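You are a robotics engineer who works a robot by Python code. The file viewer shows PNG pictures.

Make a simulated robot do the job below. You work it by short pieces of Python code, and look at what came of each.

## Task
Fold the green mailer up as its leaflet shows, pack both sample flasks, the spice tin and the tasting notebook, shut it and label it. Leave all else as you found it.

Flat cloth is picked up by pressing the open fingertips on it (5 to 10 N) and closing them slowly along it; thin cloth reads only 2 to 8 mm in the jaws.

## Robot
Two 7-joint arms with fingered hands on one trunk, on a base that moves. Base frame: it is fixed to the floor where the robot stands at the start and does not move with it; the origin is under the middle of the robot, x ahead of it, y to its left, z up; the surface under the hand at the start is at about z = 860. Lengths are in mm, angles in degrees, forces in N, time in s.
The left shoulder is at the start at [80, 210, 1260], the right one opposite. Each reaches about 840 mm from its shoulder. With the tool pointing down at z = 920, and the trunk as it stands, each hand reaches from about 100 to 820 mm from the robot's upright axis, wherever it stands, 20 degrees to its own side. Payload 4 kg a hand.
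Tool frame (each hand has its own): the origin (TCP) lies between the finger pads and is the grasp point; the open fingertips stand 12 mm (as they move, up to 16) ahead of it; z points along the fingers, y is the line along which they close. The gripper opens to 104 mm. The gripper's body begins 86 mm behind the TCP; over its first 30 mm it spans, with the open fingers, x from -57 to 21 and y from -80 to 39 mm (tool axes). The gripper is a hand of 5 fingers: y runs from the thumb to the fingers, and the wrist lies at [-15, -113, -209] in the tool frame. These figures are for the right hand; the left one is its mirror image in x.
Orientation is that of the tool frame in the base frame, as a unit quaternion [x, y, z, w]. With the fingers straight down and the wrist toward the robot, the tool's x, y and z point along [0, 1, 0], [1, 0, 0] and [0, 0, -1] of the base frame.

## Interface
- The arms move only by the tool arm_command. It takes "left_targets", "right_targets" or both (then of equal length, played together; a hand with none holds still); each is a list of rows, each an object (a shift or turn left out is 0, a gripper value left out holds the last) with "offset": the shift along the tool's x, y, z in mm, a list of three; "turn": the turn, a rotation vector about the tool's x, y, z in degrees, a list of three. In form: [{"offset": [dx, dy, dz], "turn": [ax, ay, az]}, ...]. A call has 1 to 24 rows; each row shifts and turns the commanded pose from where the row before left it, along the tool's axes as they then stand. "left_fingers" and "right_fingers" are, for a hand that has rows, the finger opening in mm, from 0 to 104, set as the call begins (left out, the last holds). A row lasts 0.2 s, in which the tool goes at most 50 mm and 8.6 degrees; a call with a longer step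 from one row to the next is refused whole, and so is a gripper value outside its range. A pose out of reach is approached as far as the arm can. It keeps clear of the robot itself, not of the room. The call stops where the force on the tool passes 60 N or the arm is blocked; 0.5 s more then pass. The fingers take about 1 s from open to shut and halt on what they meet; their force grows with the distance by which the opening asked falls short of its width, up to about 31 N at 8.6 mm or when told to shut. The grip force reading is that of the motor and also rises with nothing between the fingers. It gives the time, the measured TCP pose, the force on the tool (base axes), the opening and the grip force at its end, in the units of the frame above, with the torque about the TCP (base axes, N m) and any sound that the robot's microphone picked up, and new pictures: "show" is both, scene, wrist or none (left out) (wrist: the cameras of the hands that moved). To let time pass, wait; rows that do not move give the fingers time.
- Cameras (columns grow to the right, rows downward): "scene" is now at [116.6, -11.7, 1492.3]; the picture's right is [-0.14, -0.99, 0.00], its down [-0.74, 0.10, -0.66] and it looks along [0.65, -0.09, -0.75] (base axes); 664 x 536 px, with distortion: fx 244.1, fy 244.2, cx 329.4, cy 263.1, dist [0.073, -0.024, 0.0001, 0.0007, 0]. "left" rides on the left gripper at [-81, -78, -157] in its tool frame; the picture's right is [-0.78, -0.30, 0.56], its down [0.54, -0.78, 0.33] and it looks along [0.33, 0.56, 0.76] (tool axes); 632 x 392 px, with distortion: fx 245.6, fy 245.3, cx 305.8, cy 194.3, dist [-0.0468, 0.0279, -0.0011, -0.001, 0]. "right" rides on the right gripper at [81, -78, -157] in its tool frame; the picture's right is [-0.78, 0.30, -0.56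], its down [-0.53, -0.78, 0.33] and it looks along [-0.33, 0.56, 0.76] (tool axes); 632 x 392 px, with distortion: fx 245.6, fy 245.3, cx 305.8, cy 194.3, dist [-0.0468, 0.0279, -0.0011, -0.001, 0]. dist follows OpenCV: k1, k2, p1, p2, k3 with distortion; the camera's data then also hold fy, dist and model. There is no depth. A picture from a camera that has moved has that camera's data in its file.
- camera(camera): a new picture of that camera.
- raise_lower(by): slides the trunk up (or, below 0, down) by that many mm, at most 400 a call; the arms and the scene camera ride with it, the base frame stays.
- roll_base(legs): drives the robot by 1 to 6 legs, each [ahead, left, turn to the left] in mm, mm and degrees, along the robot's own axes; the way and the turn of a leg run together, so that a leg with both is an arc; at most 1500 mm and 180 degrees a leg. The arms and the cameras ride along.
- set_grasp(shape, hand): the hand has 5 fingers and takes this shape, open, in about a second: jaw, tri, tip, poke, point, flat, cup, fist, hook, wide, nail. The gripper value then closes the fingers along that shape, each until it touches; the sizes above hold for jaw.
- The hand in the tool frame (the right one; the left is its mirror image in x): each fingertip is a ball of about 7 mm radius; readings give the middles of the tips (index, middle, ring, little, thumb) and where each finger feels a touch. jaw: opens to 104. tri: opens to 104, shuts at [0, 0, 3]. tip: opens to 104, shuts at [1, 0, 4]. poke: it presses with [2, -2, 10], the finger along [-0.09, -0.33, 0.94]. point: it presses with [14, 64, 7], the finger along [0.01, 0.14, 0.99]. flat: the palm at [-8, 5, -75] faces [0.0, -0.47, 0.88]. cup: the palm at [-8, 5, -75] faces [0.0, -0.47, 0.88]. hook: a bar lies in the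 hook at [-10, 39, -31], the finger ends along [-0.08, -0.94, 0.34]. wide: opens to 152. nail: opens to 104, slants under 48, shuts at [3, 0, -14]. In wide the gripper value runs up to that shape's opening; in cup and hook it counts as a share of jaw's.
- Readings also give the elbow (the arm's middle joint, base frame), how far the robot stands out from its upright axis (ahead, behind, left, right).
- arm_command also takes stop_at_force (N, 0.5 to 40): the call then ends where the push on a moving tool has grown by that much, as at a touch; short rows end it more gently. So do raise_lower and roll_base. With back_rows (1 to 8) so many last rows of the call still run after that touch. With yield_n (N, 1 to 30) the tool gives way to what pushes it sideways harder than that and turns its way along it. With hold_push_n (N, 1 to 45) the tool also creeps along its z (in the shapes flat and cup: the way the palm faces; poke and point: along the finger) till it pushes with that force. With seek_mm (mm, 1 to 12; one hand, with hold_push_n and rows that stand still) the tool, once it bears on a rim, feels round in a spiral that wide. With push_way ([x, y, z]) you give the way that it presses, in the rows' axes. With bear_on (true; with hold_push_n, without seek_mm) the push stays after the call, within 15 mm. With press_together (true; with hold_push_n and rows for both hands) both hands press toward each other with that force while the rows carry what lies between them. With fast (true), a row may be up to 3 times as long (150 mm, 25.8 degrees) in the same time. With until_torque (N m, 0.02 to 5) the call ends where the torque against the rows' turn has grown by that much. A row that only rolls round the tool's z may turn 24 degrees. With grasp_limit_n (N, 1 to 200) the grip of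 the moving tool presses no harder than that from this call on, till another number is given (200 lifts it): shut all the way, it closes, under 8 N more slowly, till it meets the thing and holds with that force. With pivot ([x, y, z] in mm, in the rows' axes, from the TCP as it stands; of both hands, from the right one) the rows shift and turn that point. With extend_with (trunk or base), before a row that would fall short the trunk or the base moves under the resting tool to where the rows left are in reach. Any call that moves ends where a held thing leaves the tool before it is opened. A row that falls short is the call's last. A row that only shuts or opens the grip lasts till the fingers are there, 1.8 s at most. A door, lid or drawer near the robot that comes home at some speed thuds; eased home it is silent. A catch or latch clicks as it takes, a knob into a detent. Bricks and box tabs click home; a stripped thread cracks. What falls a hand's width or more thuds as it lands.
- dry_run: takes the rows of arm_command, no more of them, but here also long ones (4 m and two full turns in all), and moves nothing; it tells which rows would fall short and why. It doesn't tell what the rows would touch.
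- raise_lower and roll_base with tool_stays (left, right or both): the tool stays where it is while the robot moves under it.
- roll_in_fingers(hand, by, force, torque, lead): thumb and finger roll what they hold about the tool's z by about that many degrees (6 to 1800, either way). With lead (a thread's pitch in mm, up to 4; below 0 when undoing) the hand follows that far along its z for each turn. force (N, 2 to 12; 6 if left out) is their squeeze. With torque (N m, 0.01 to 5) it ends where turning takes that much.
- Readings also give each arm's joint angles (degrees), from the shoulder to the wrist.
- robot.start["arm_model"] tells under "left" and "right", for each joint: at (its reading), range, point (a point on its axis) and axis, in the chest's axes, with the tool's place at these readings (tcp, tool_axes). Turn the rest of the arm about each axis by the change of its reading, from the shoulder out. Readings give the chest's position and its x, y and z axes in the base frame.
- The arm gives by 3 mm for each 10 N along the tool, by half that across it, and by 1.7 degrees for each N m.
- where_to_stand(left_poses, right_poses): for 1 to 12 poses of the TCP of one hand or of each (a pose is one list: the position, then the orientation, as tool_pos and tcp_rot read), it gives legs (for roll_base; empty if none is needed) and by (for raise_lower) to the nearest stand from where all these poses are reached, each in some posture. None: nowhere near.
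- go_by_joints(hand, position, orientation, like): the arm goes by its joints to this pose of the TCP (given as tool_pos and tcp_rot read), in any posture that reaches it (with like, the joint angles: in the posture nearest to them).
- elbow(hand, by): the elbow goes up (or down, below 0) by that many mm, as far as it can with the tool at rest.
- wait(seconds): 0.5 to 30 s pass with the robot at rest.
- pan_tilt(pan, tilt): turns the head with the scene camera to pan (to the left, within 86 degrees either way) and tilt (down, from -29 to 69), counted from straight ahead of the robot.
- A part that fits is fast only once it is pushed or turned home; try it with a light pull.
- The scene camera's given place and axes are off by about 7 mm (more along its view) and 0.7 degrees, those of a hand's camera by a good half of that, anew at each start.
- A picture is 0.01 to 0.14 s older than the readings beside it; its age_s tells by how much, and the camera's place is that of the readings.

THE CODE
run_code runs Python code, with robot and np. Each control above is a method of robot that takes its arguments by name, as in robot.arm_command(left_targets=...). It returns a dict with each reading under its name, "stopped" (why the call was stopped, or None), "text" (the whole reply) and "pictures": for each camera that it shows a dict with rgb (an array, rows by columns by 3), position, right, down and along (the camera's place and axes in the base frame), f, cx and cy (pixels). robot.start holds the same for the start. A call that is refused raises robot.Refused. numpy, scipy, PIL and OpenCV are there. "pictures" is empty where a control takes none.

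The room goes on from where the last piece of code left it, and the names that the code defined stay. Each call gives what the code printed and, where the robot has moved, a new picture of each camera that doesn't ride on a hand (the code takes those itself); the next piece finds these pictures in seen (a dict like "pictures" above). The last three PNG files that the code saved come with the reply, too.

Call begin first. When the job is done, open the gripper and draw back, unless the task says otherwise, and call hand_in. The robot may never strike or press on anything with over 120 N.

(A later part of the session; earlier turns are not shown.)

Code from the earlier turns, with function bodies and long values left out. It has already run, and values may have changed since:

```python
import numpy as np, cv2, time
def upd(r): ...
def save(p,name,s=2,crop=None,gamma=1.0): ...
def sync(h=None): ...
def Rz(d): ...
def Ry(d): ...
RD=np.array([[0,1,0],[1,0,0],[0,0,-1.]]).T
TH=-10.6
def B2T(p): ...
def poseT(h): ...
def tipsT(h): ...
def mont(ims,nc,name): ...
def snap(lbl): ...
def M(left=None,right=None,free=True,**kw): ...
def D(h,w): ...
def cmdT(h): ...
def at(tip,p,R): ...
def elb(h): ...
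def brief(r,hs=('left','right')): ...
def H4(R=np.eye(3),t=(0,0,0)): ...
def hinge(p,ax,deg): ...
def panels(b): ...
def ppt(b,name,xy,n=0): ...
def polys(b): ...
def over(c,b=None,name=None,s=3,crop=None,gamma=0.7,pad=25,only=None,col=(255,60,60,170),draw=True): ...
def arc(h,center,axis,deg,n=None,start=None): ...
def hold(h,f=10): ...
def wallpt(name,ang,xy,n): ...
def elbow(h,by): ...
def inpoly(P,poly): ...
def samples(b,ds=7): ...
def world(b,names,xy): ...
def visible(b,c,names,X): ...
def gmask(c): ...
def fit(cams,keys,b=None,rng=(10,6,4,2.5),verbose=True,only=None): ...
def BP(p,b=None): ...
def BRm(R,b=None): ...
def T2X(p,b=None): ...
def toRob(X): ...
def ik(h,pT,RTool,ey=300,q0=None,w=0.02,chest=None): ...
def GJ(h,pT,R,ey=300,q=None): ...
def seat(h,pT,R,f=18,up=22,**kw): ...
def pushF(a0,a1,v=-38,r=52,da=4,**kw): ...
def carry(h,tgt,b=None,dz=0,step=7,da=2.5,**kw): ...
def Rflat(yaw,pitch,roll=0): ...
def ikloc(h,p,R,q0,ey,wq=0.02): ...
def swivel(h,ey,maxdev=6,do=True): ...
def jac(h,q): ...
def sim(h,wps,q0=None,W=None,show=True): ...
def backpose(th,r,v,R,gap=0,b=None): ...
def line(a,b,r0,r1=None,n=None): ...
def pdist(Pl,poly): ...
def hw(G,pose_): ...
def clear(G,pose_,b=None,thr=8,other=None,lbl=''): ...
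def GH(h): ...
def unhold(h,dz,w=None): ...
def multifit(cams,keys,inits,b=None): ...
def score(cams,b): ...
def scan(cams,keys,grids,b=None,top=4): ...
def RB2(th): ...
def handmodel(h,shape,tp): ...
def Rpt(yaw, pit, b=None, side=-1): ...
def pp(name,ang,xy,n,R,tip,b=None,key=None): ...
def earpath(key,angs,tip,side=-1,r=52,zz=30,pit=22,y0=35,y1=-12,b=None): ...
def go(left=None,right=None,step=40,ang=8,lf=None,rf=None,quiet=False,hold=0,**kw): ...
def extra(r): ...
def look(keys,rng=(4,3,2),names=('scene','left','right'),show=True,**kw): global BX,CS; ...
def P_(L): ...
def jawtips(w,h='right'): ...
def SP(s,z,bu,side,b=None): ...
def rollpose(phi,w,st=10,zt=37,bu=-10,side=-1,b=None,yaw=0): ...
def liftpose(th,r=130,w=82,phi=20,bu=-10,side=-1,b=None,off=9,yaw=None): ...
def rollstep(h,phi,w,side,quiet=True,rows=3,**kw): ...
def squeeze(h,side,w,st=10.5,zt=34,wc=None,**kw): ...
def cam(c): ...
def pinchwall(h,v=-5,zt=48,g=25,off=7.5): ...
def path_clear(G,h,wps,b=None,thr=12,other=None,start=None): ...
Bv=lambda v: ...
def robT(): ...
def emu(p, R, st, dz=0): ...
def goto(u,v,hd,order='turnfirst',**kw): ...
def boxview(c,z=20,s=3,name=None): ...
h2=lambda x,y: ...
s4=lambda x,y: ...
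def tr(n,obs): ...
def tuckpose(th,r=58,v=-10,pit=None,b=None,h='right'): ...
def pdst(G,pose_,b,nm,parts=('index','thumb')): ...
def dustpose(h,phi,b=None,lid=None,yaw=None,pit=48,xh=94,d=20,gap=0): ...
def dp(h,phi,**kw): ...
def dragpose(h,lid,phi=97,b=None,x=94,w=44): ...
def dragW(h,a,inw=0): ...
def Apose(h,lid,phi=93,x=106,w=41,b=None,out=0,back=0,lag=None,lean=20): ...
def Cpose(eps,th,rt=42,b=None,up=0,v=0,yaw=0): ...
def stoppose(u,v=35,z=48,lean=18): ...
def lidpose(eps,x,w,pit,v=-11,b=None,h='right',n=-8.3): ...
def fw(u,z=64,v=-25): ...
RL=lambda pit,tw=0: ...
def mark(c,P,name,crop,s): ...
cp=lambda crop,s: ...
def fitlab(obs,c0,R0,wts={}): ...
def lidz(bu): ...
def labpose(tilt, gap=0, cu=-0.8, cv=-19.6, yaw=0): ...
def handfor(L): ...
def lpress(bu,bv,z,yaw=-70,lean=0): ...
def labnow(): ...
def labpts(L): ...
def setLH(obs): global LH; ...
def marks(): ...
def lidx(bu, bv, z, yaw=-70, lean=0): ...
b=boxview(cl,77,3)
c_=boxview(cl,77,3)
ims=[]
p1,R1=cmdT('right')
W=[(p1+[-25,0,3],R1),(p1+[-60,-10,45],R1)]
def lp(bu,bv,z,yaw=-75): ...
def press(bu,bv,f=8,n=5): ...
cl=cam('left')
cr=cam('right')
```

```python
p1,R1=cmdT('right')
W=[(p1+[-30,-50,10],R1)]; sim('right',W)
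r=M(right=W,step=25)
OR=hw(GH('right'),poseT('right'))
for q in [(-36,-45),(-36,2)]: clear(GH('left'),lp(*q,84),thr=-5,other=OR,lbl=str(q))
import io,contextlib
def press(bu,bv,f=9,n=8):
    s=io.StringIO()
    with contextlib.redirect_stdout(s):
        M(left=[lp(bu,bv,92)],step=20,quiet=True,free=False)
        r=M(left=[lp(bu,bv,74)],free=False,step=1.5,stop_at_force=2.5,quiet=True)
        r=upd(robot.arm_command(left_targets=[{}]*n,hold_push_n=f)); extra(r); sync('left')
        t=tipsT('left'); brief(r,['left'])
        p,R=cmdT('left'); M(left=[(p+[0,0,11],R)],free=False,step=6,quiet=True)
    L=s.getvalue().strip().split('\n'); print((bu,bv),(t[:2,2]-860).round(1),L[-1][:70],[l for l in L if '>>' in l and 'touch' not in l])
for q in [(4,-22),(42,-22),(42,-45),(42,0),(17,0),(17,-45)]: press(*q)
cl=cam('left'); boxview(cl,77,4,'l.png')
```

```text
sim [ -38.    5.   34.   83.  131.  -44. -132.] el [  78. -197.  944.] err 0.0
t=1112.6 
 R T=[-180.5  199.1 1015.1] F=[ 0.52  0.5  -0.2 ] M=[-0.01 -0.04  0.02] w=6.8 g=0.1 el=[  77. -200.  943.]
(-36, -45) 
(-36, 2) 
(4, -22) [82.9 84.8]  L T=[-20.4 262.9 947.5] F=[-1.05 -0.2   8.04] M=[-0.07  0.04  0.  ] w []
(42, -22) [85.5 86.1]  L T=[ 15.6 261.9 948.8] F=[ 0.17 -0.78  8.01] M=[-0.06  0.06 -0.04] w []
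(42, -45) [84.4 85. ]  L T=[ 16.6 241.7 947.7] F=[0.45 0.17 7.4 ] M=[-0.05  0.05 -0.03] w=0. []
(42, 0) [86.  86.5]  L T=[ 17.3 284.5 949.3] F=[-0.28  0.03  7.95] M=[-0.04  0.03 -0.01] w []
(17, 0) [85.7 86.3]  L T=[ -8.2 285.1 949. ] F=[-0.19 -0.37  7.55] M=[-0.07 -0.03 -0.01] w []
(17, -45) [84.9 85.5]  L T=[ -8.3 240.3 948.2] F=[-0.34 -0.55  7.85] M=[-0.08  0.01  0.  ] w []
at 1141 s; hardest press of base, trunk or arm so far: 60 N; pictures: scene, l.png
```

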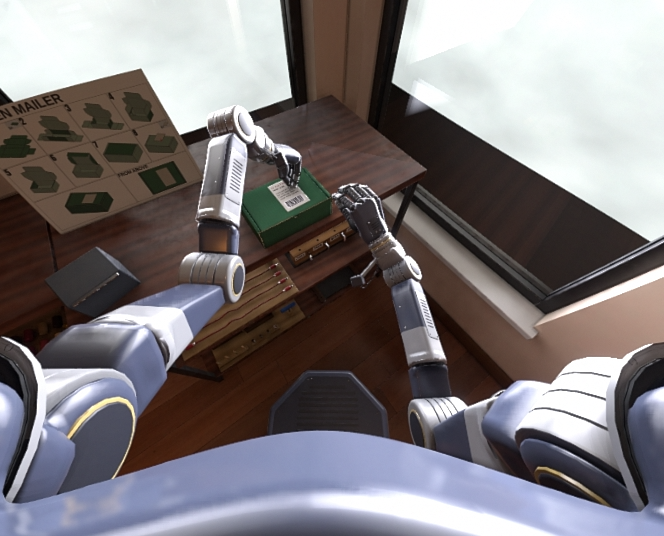

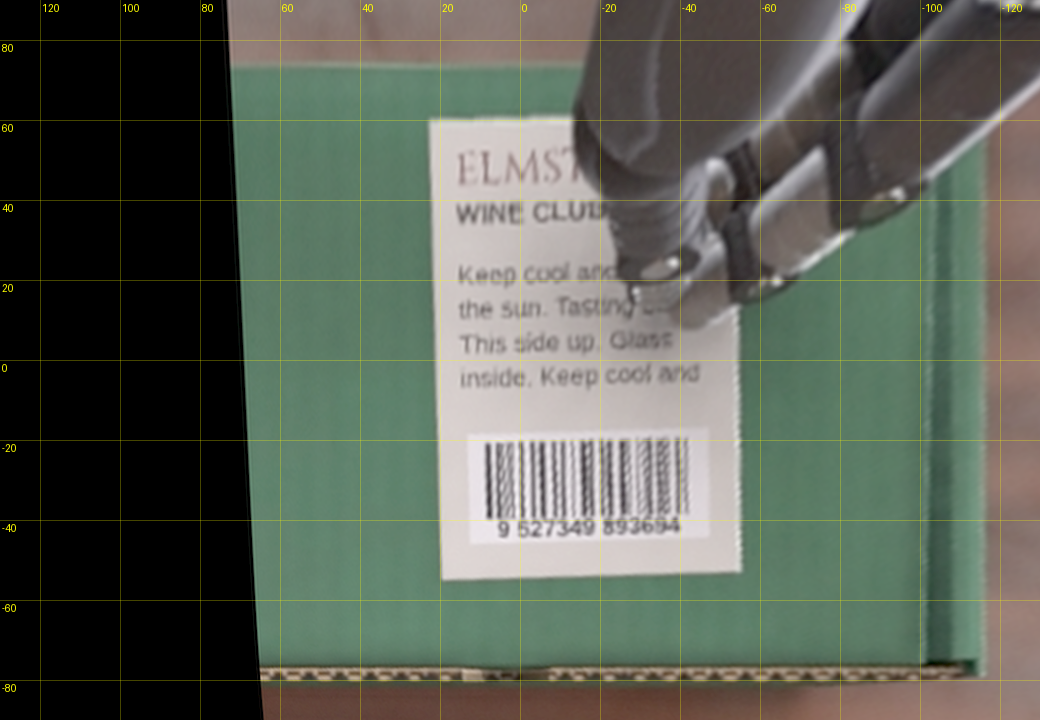

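```python
for q in [(-10,-45),(-10,0),(-20,-22),(-37,0),(-37,-22),(-37,-45)]: press(*q)
M(left=[lp(20,55,140,-70)],step=25)
cl=cam('left');cr=cam('right');cs=cam('scene'); boxview(cl,77,4,'l.png'); save(cl,'l2.png',2,gamma=0.8); save(cr,'r.png',2,gamma=0.7)
```

```text
(-10, -45) [83.2 83.8]  L T=[-37.4 240.1 946.5] F=[-0.09  0.18  7.7 ] M=[-0.06  0.01  0.  ] w []
(-10, 0) [82.5 83.9]  L T=[-34.6 286.  946.8] F=[-0.45  0.53  7.82] M=[-0.03  0.03 -0.02] w []
(-20, -22) [82.7 84. ]  L T=[-45.9 264.5 946.7] F=[-0.59  0.66  7.87] M=[-0.07  0.03 -0.02] w []
(-37, 0) [81.4 83.3]  L T=[-62.5 285.4 945.2] F=[-0.63  0.64  7.96] M=[-0.04  0.02 -0.03] w []
(-37, -22) [83.4 84.5]  L T=[-63.4 262.5 946.9] F=[0.44 0.2  7.84] M=[-0.04 -0.01  0.01] w=0. []
(-37, -45) [82. 82.]  L T=[-61.9 241.  945.5] F=[0.45 0.57 7.41] M=[-0.04 -0.01  0.  ] w=0. []
t=1171.4 
 L T=[ -6.3 340.3 999.8] F=[ 0.02  0.41 -0.3 ] M=[-0.02  0.04  0.02] w=0.1 g=10.6 el=[ 289.  242. 1030.]
at 1171 s; hardest press of base, trunk or arm so far: 60 N; pictures: scene, l.png, l2.png, r.png
```

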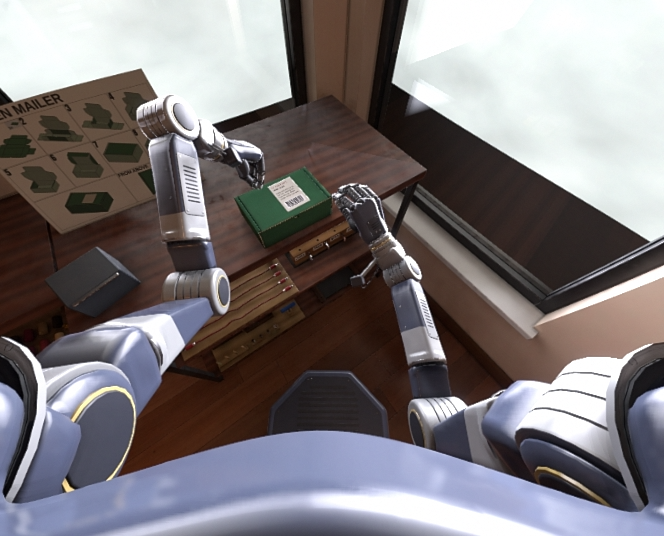

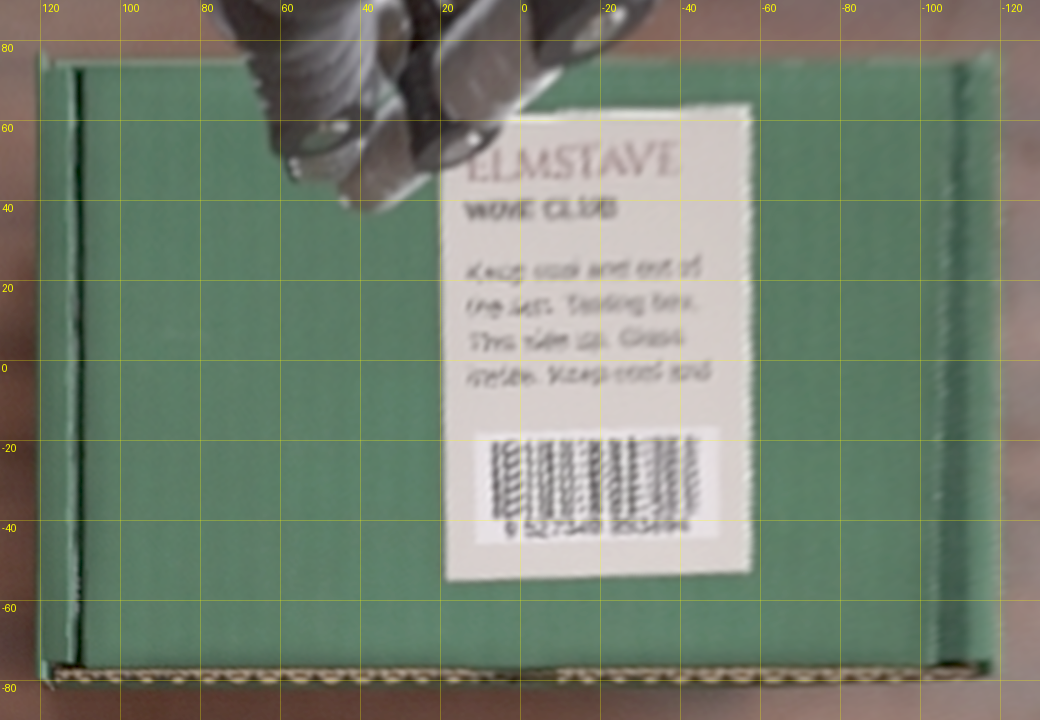

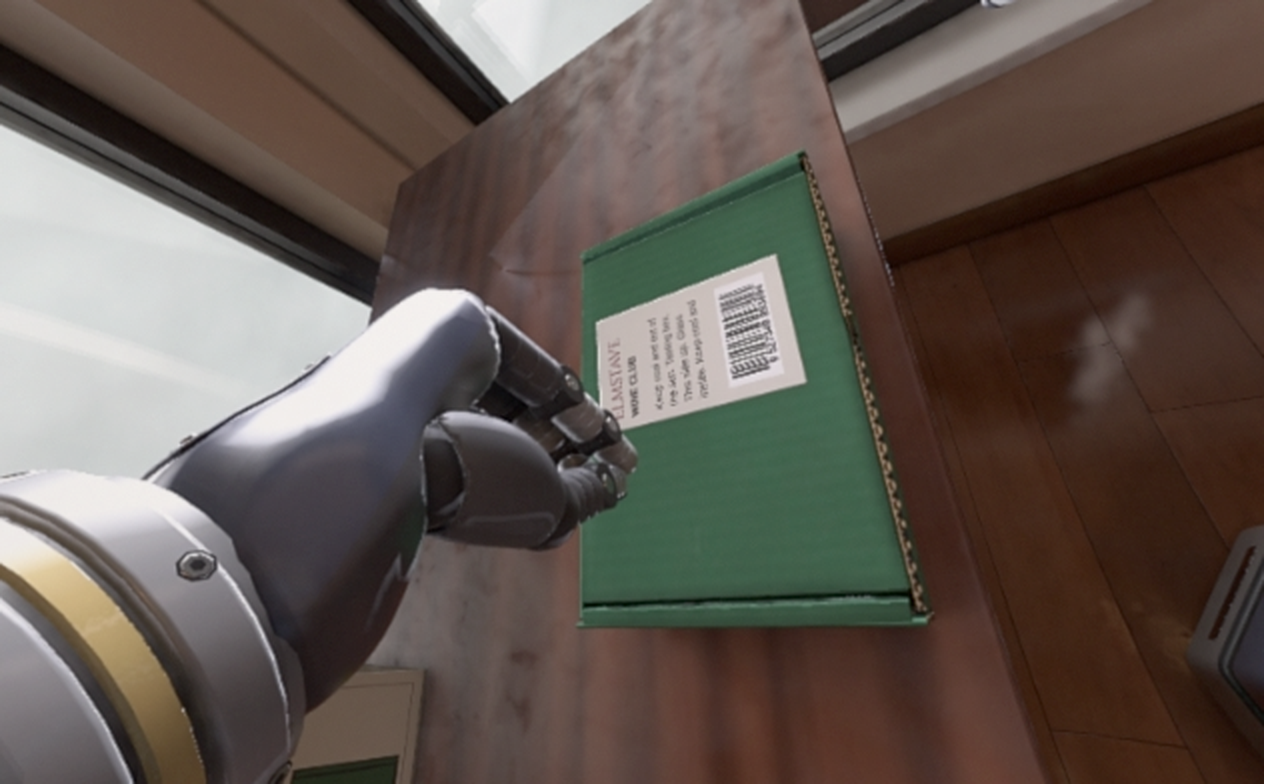

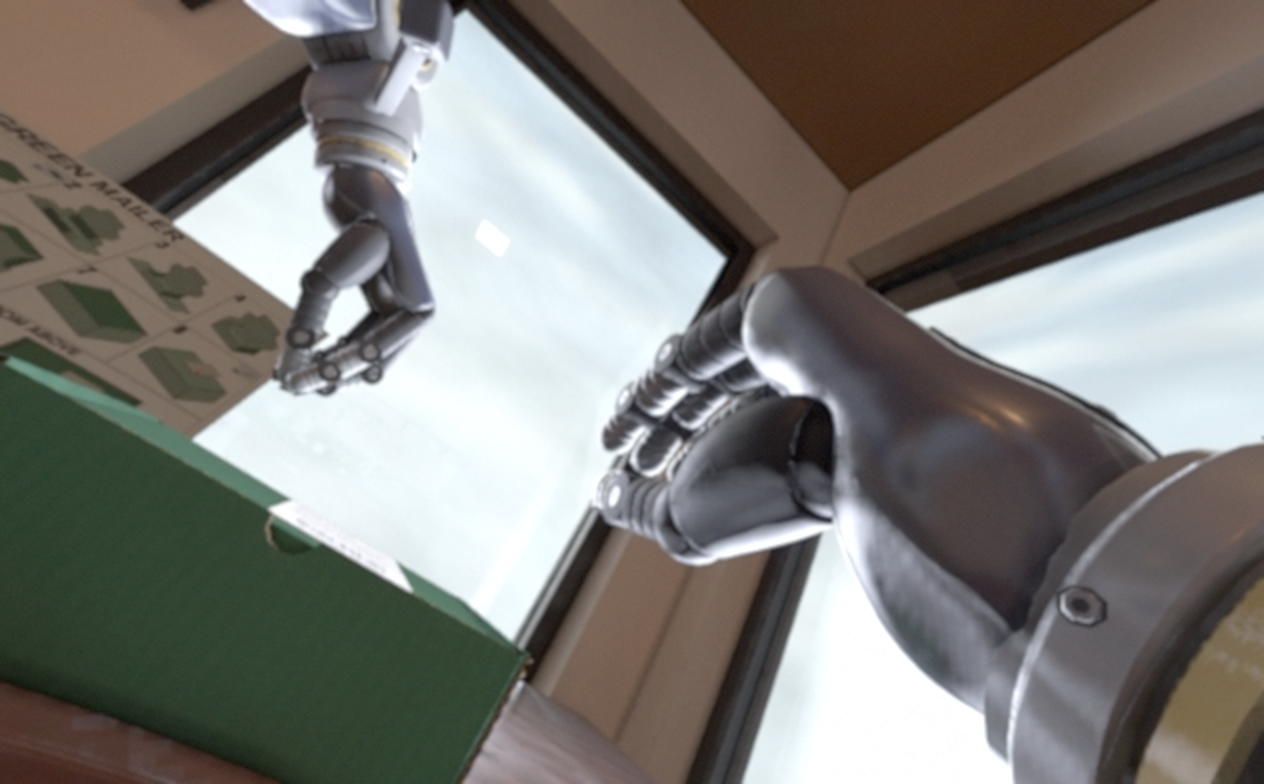

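```python
a=boxview(cl,77,4)
M(left=[lp(0,-22,110),lp(0,-22,90)],step=20,quiet=True,free=False)
r=M(left=[lp(0,-22,76)],free=False,step=1,stop_at_force=1.5,quiet=True)
r=upd(robot.arm_command(left_targets=[{}]*5,hold_push_n=2)); sync('left'); brief(r,['left'])
c1=cam('left')
p,R=cmdT('left')
r=M(left=[(p+[-7,0,0],R)],free=False,step=0.7,hold_push_n=2,hold=2)
c2=cam('left')
p,R=cmdT('left'); M(left=[(p+[0,0,15],R)],free=False,step=6,quiet=True)
M(left=[lp(20,55,140,-70)],step=25)
cl=cam('left'); b=boxview(cl,77,4)
mont([boxview(c1,77,3),boxview(c2,77,3)],2,'r.png'); mont([a,b],1,'l.png')
```

```text
t=1174.5 STOP:stopped in row 5 (left hand): the force on the tool changed by as much as was asked; the commanded pose now li 
 L T=[-24.4 263.9 947.3] F=[0.14 0.33 0.8 ] M=[0.   0.   0.01] w=0.1 g=10.1 el=[ 290.  218. 1031.]
t=1175.8 
 L T=[-24.1 263.8 947.1] F=[-0.28 -0.23  1.64] M=[-0.02 -0.01  0.03] w=0.1 g=10.3 el=[ 292.  218. 1031.]
t=1178.3 
 L T=[-33.3 264.4 947.5] F=[ 0.85 -0.13  1.97] M=[-0.06 -0.    0.01] w=0.1 g=10.4 el=[ 287.  216. 1025.]
t=1180.5 
 L T=[  -5.5  339.7 1004.9] F=[-0.26 -0.25 -0.2 ] M=[ 0.03  0.03 -0.01] w=0.1 g=9.8 el=[ 291.  244. 1031.]
at 1180 s; hardest press of base, trunk or arm so far: 60 N; pictures: scene, r.png, l.png
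```

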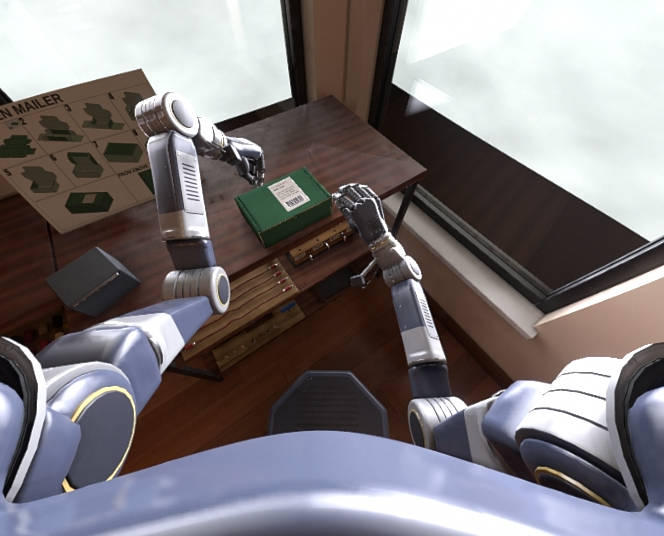

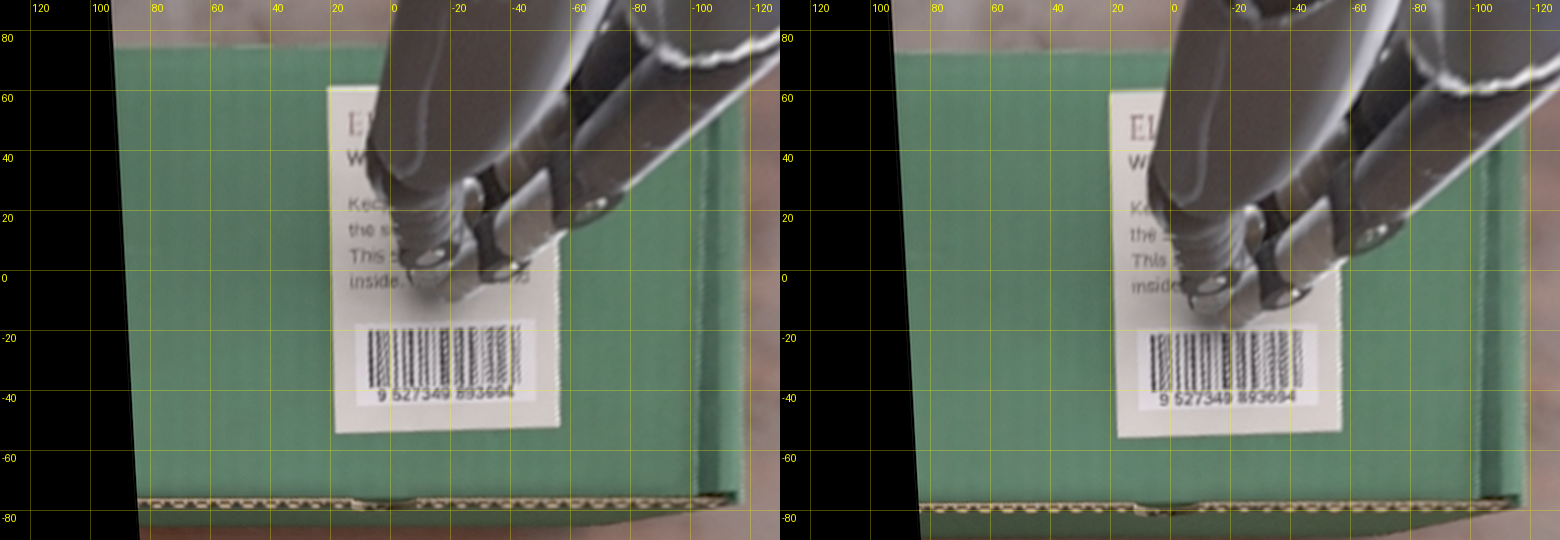

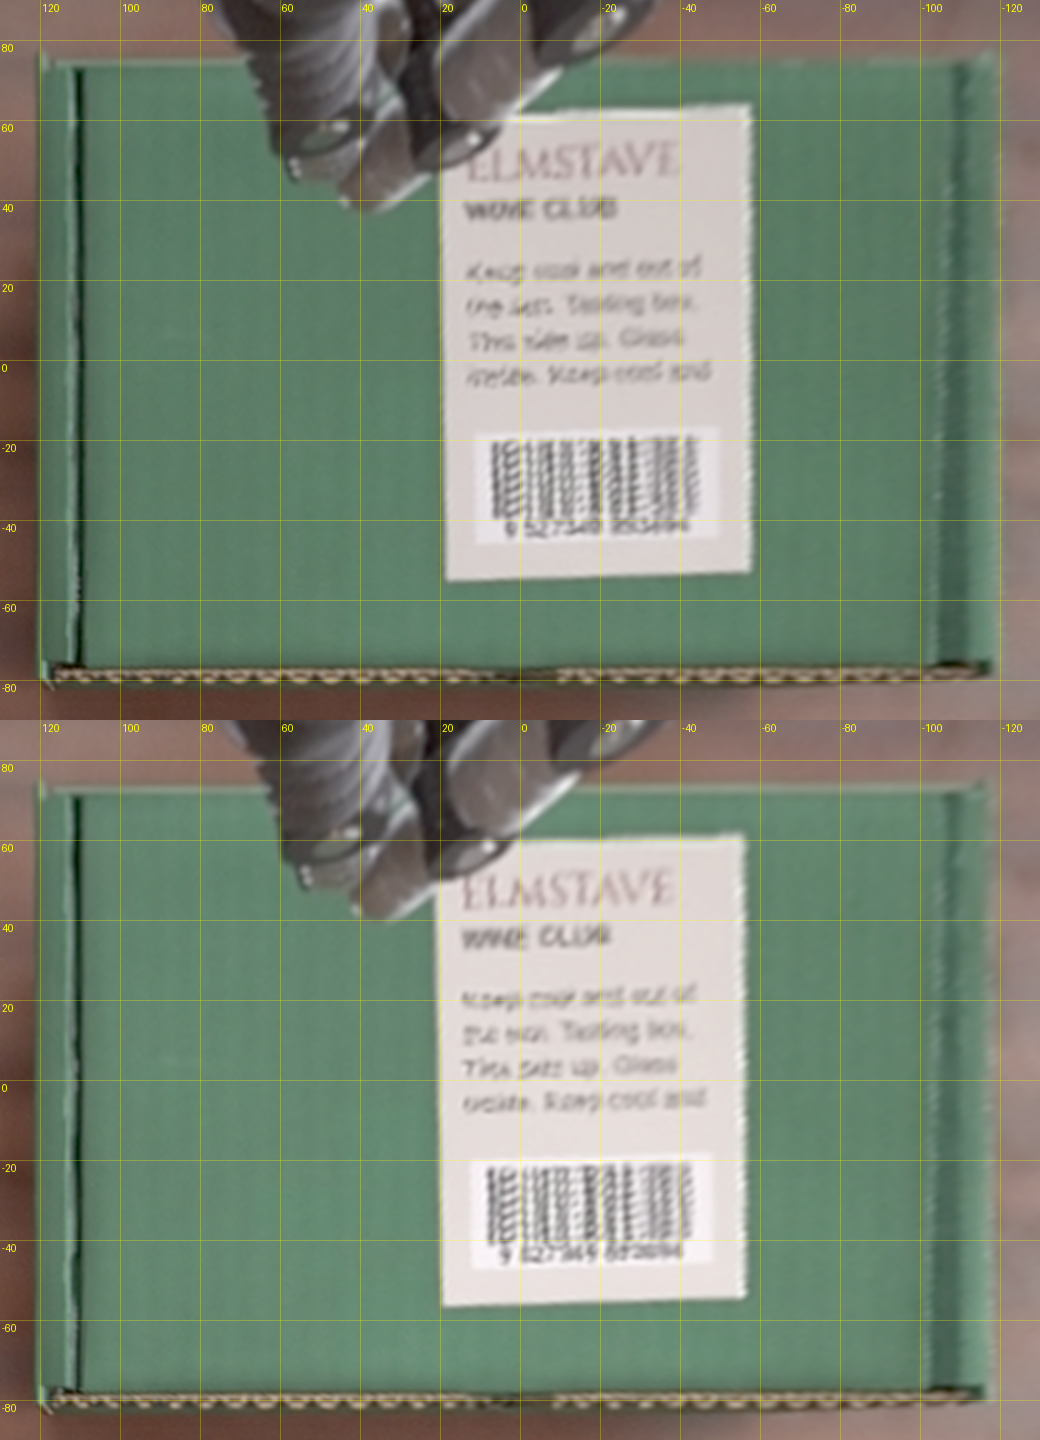

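```python
Rl=Rz(0)@Ry(-35)@RD
W=[(np.array([-40,430,1080.]),Rz(-35)@Ry(-10)@RD),(np.array([40,600,1090.]),Rz(10)@Ry(-30)@RD)]
sim('left',W); D('left',W)
r=M(left=W,lf=90,step=30,grasp_limit_n=200)
cl=cam('left'); save(cl,'l.png',2.5,gamma=0.7)
```

```text
sim [   9.   39.    1.  110.    7. -103.   -6.] el [252. 237. 998.] err 0.0
  sim [ 15.  26.   4. 116. -25. -78.  15.] el [190. 238. 966.] err 0.0
left ['every row is in reach']
t=1183.3 
 L T=[  42.9  599.1 1089.9] F=[ 0.37  0.17 -0.2 ] M=[ 0.01  0.01 -0.03] w=89.0 g=0.1 el=[193. 237. 963.]
at 1183 s; hardest press of base, trunk or arm so far: 60 N; pictures: scene, l.png
```

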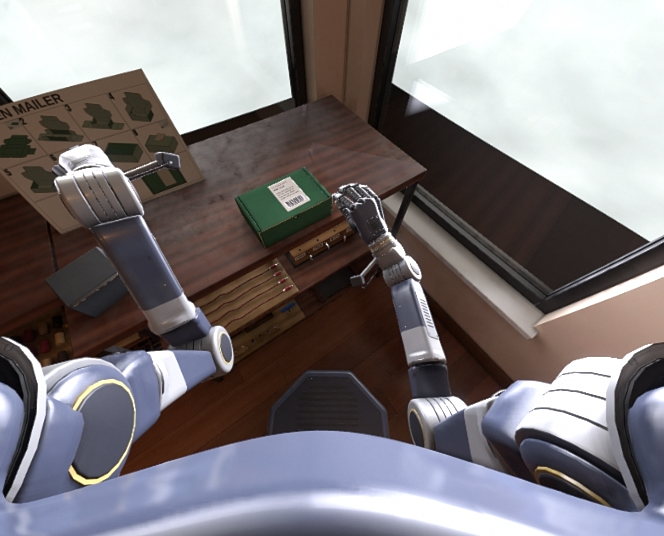

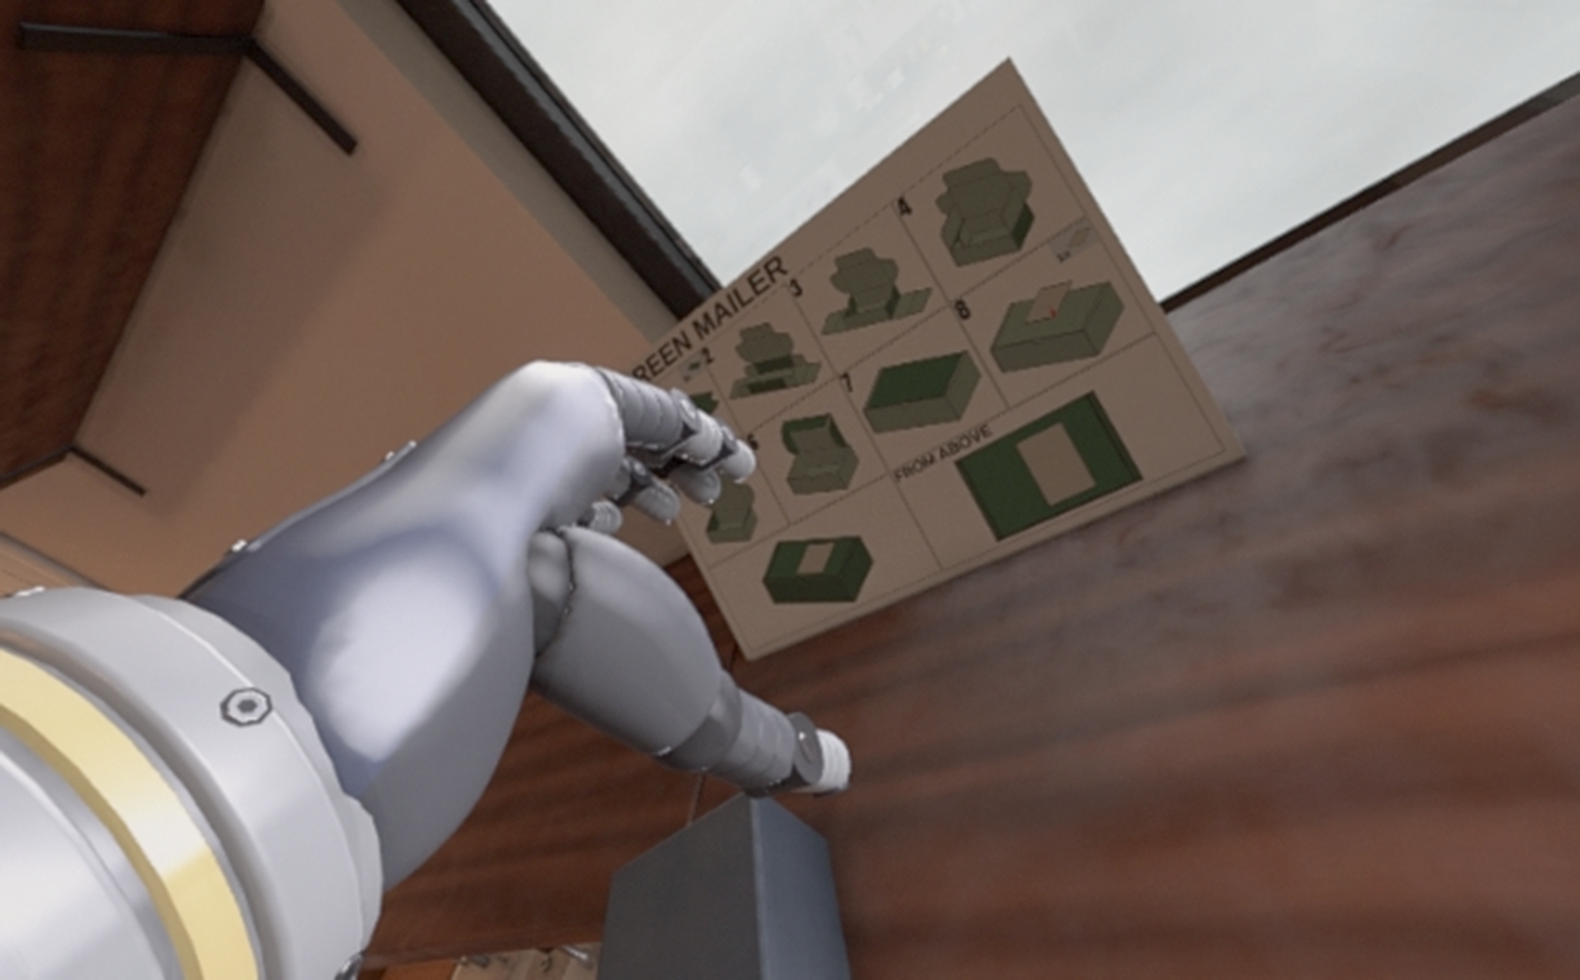

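```python
Wl=[(np.array([-170,560,1100.]),Rz(-20)@Ry(-20)@RD)]
p1,R1=cmdT('right'); Wr=[(p1+[-25,-25,35],R1)]
sim('left',Wl); sim('right',Wr)
r=M(left=Wl,right=Wr,lf=100,rf=100,step=30,grasp_limit_n=200)
print('start in T',B2T(np.array([0,0,0.])),TH)
r=goto(-720,520,-12,order='movefirst')
r=upd(robot.pan_tilt(pan=0,tilt=48))
r=upd(robot.wait(seconds=5)); extra(r)
cs=cam('scene'); save(cs,'s.png',2,gamma=0.8); save(robot.start['pictures']['scene'],'s0.png',2,gamma=0.8)
```

```text
sim [  16.   22.    6.  153.    4. -117.   -3.] el [169. 234. 958.] err 0.0
  sim [ -34.    4.   35.   90.  122.  -46. -119.] el [  75. -197.  944.] err 0.0
  >> left hand out of reach, approached as far as the arm can: row 6 (row 6: the arm would meet the robot's body; short by 9.0 mm and 1.0 degrees)
t=1185.0 
 L T=[-110.4  573.2 1096. ] F=[-0.24 -0.35 -0.6 ] M=[-0.02  0.02  0.01] w=94.1 g=0.0 el=[152. 227. 954.] 
 R T=[-198.6  181.2 1041.6] F=[0.37 0.17 0.4 ] M=[ 0.02 -0.01 -0.02] w=95.4 g=0.1 el=[  76. -201.  946.]
start in T [-591.47  209.17    0.  ] -10.6
base T [-724.08  520.38    0.  ] -11.700000000000001 None [578.0, 270.0, 391.0, 300.0]
at 1194 s; hardest press of base, trunk or arm so far: 60 N; pictures: scene, s.png, s0.png
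```

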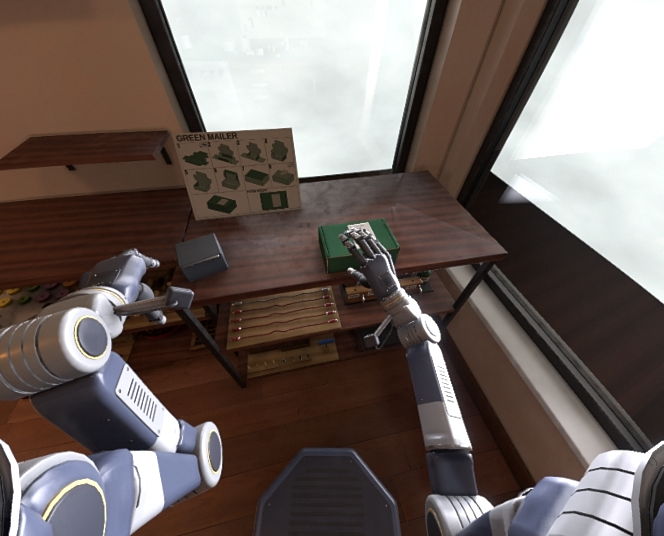

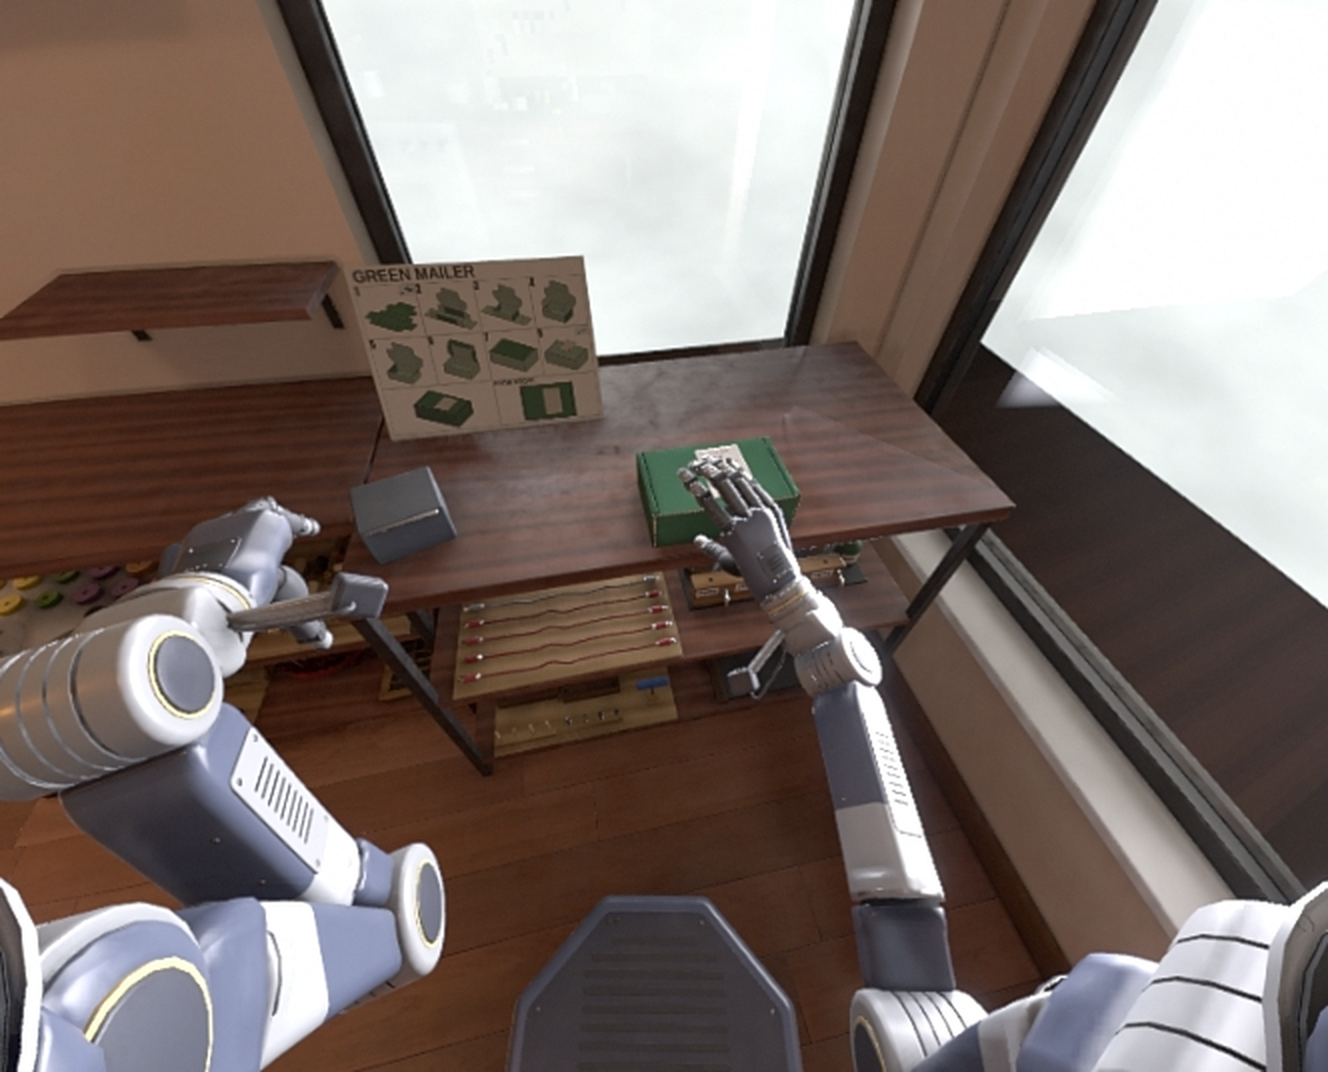

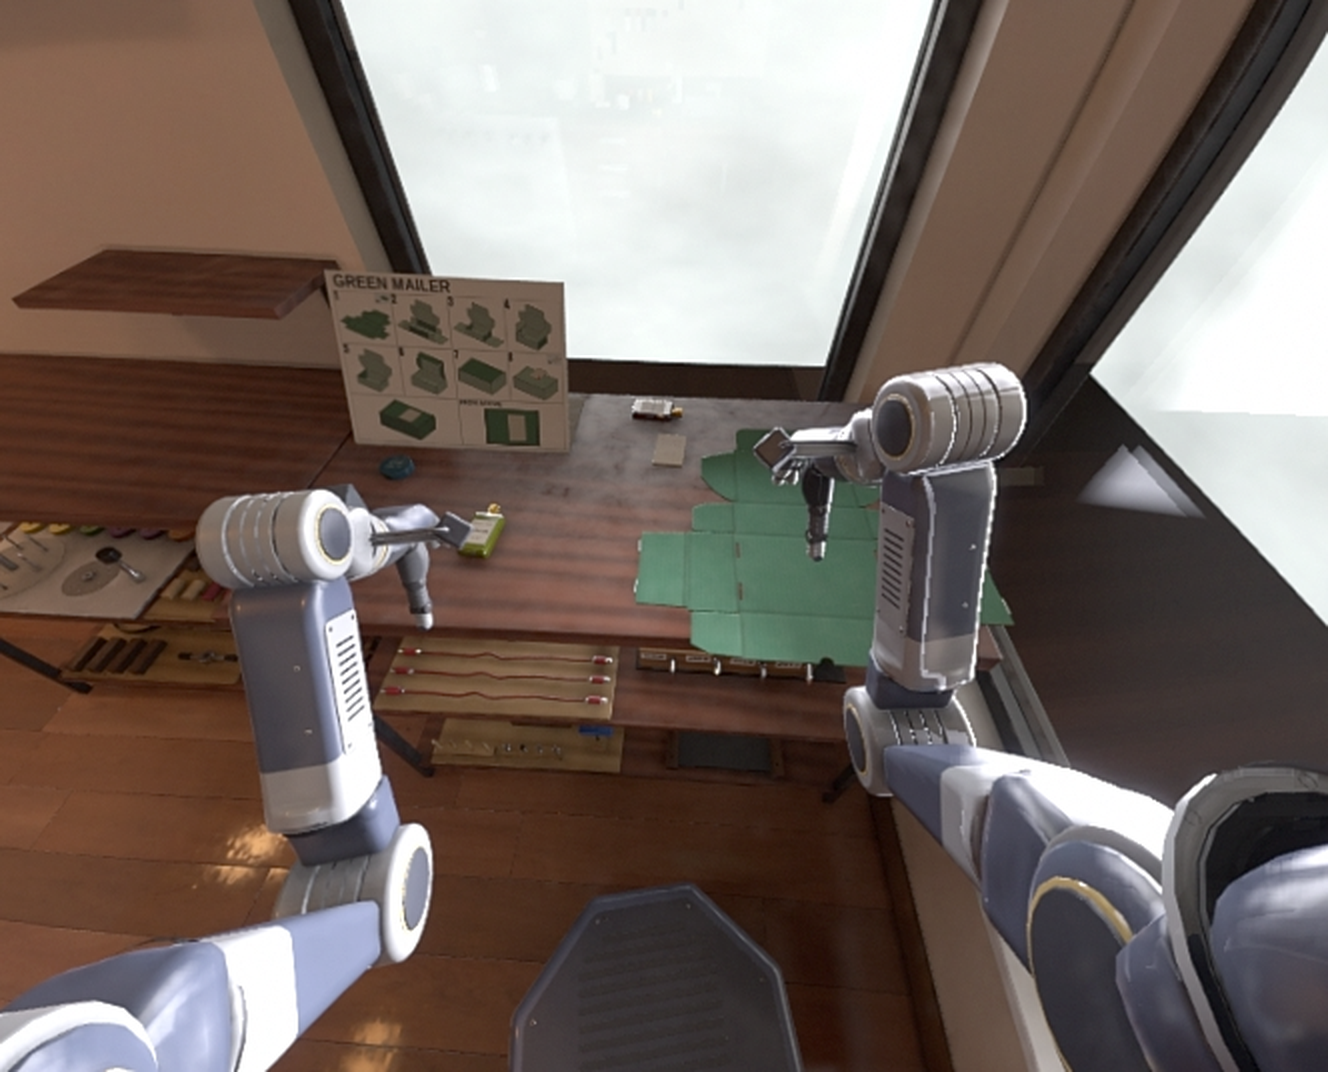

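```python
sync()
p1,R1=cmdT('right'); Wr=[(p1+[-10,-170,0],Rz(-20)@R1)]
sim('right',Wr); D('right',Wr)
r=M(right=Wr,step=30)
print([l for l in r['text'].split('\n') if 'hardest' in l or 'stops so far' in l or 'touch' in l])
cs=cam('scene'); cr=cam('right'); cl=cam('left')
b=fit([cs,cl],['u','v','yaw','lid'],rng=(4,3,2))
save(cs,'s.png',5,crop=(160,170,430,300),gamma=0.8); save(cr,'r.png',2,gamma=0.7); save(cl,'l.png',2,gamma=0.7)
print(poseT('left')[0],poseT('right')[0])
```

```text
sim [ -24.    4.   44.   89.  124.  -45. -122.] el [  81. -195.  944.] err 0.0
right ['every row is in reach']
t=1195.3 
 R T=[-208.6  193.4 1042.7] F=[-0.66  0.28  0.7 ] M=[-0.01  0.02  0.01] w=95.4 g=0.1 el=[  78. -197.  944.]
['hardest press of base, trunk or arm so far: 60 N', 'stops so far: 1']
fit {'u': -20.2, 'v': 278.7, 'yaw': 0.1, 'lid': 92.3} med 0.31 n 580
[-268.67  756.08 1096.3 ] [-208.64  193.42 1042.7 ]
at 1195 s; hardest press of base, trunk or arm so far: 60 N; pictures: scene, s.png, r.png, l.png
```

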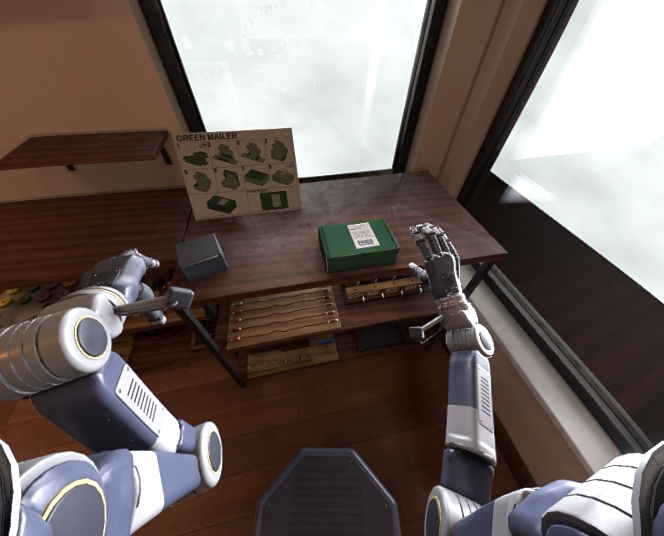

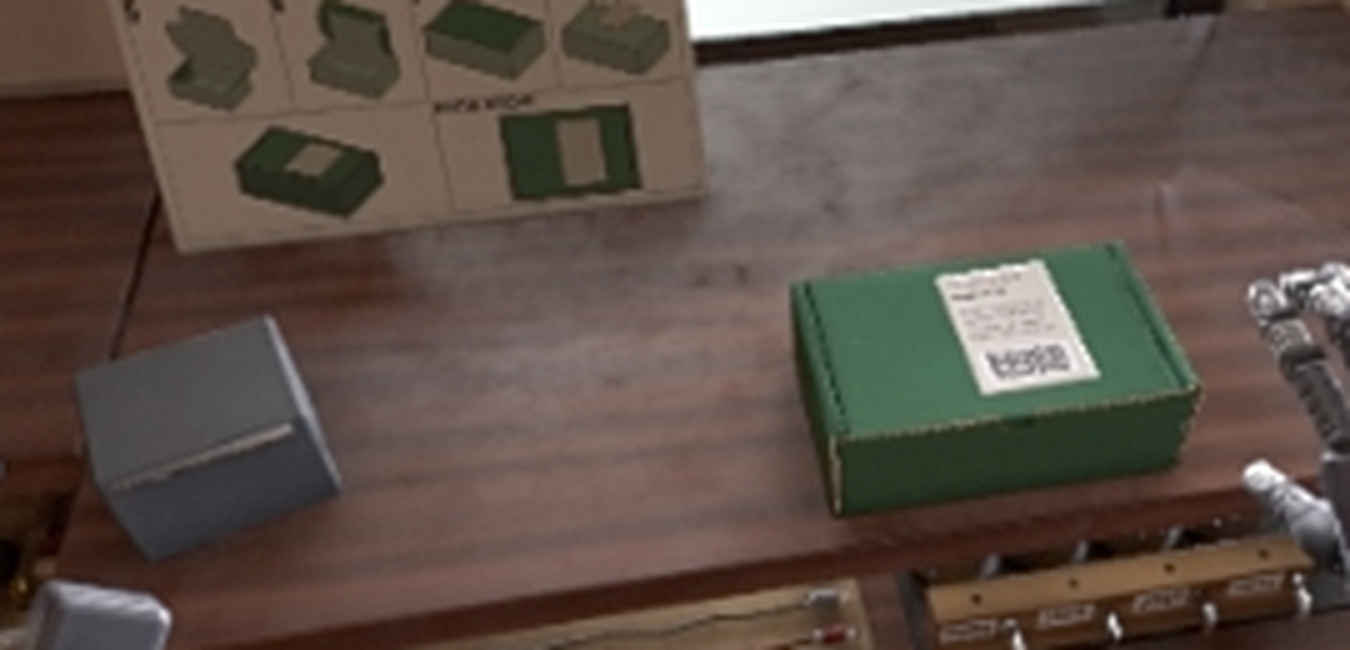

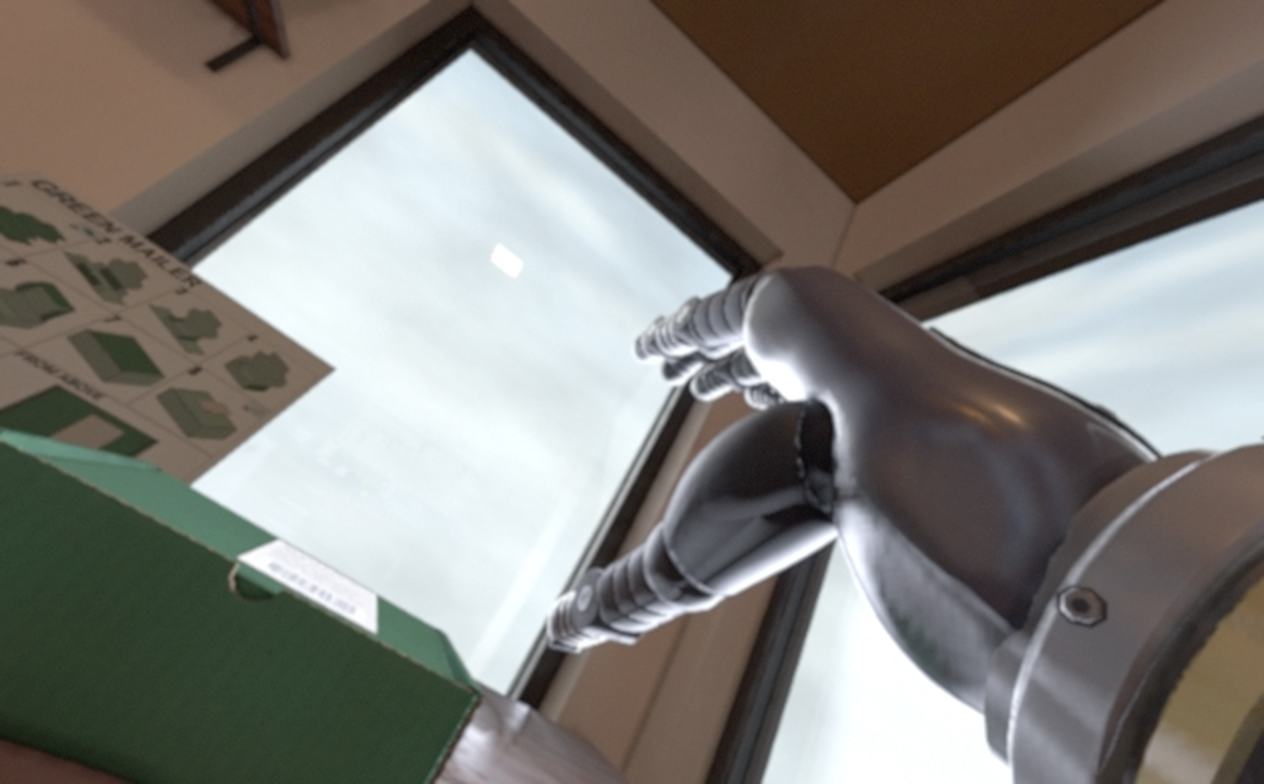

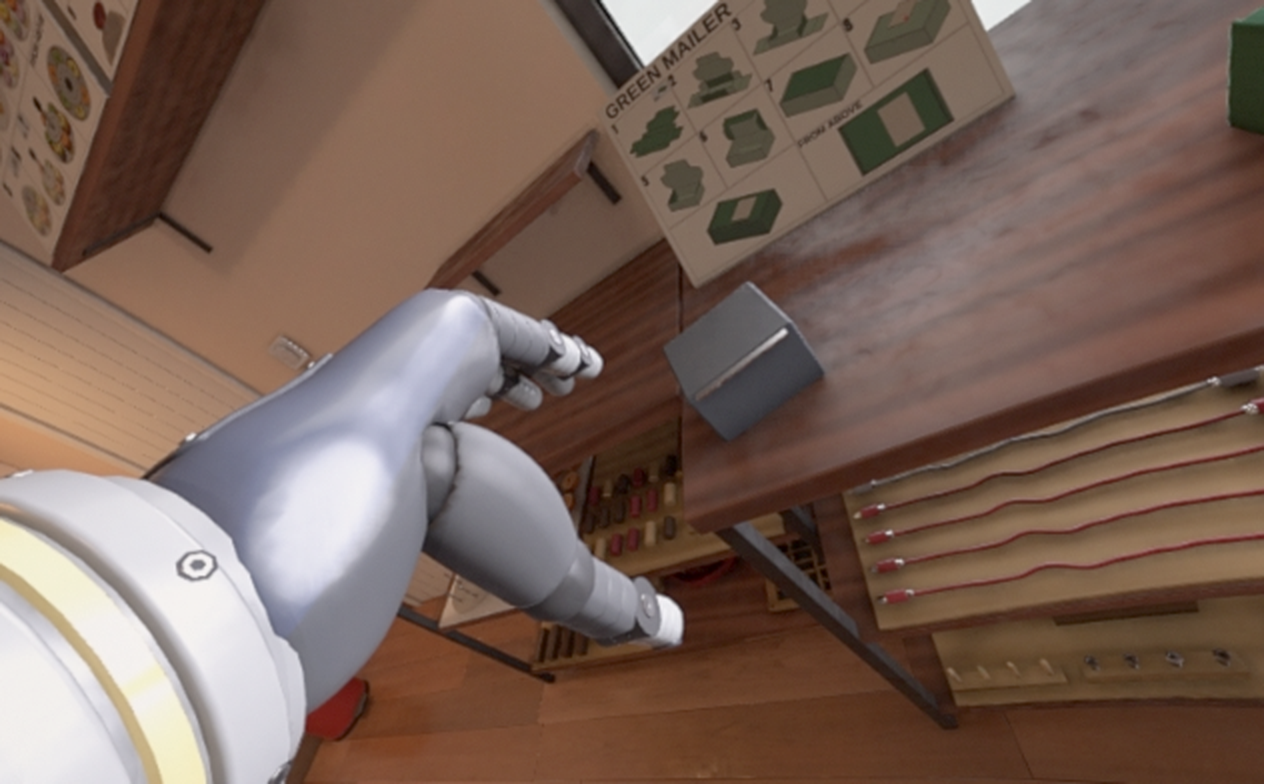

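Request:
hand_in()

```text
Handed in.
```

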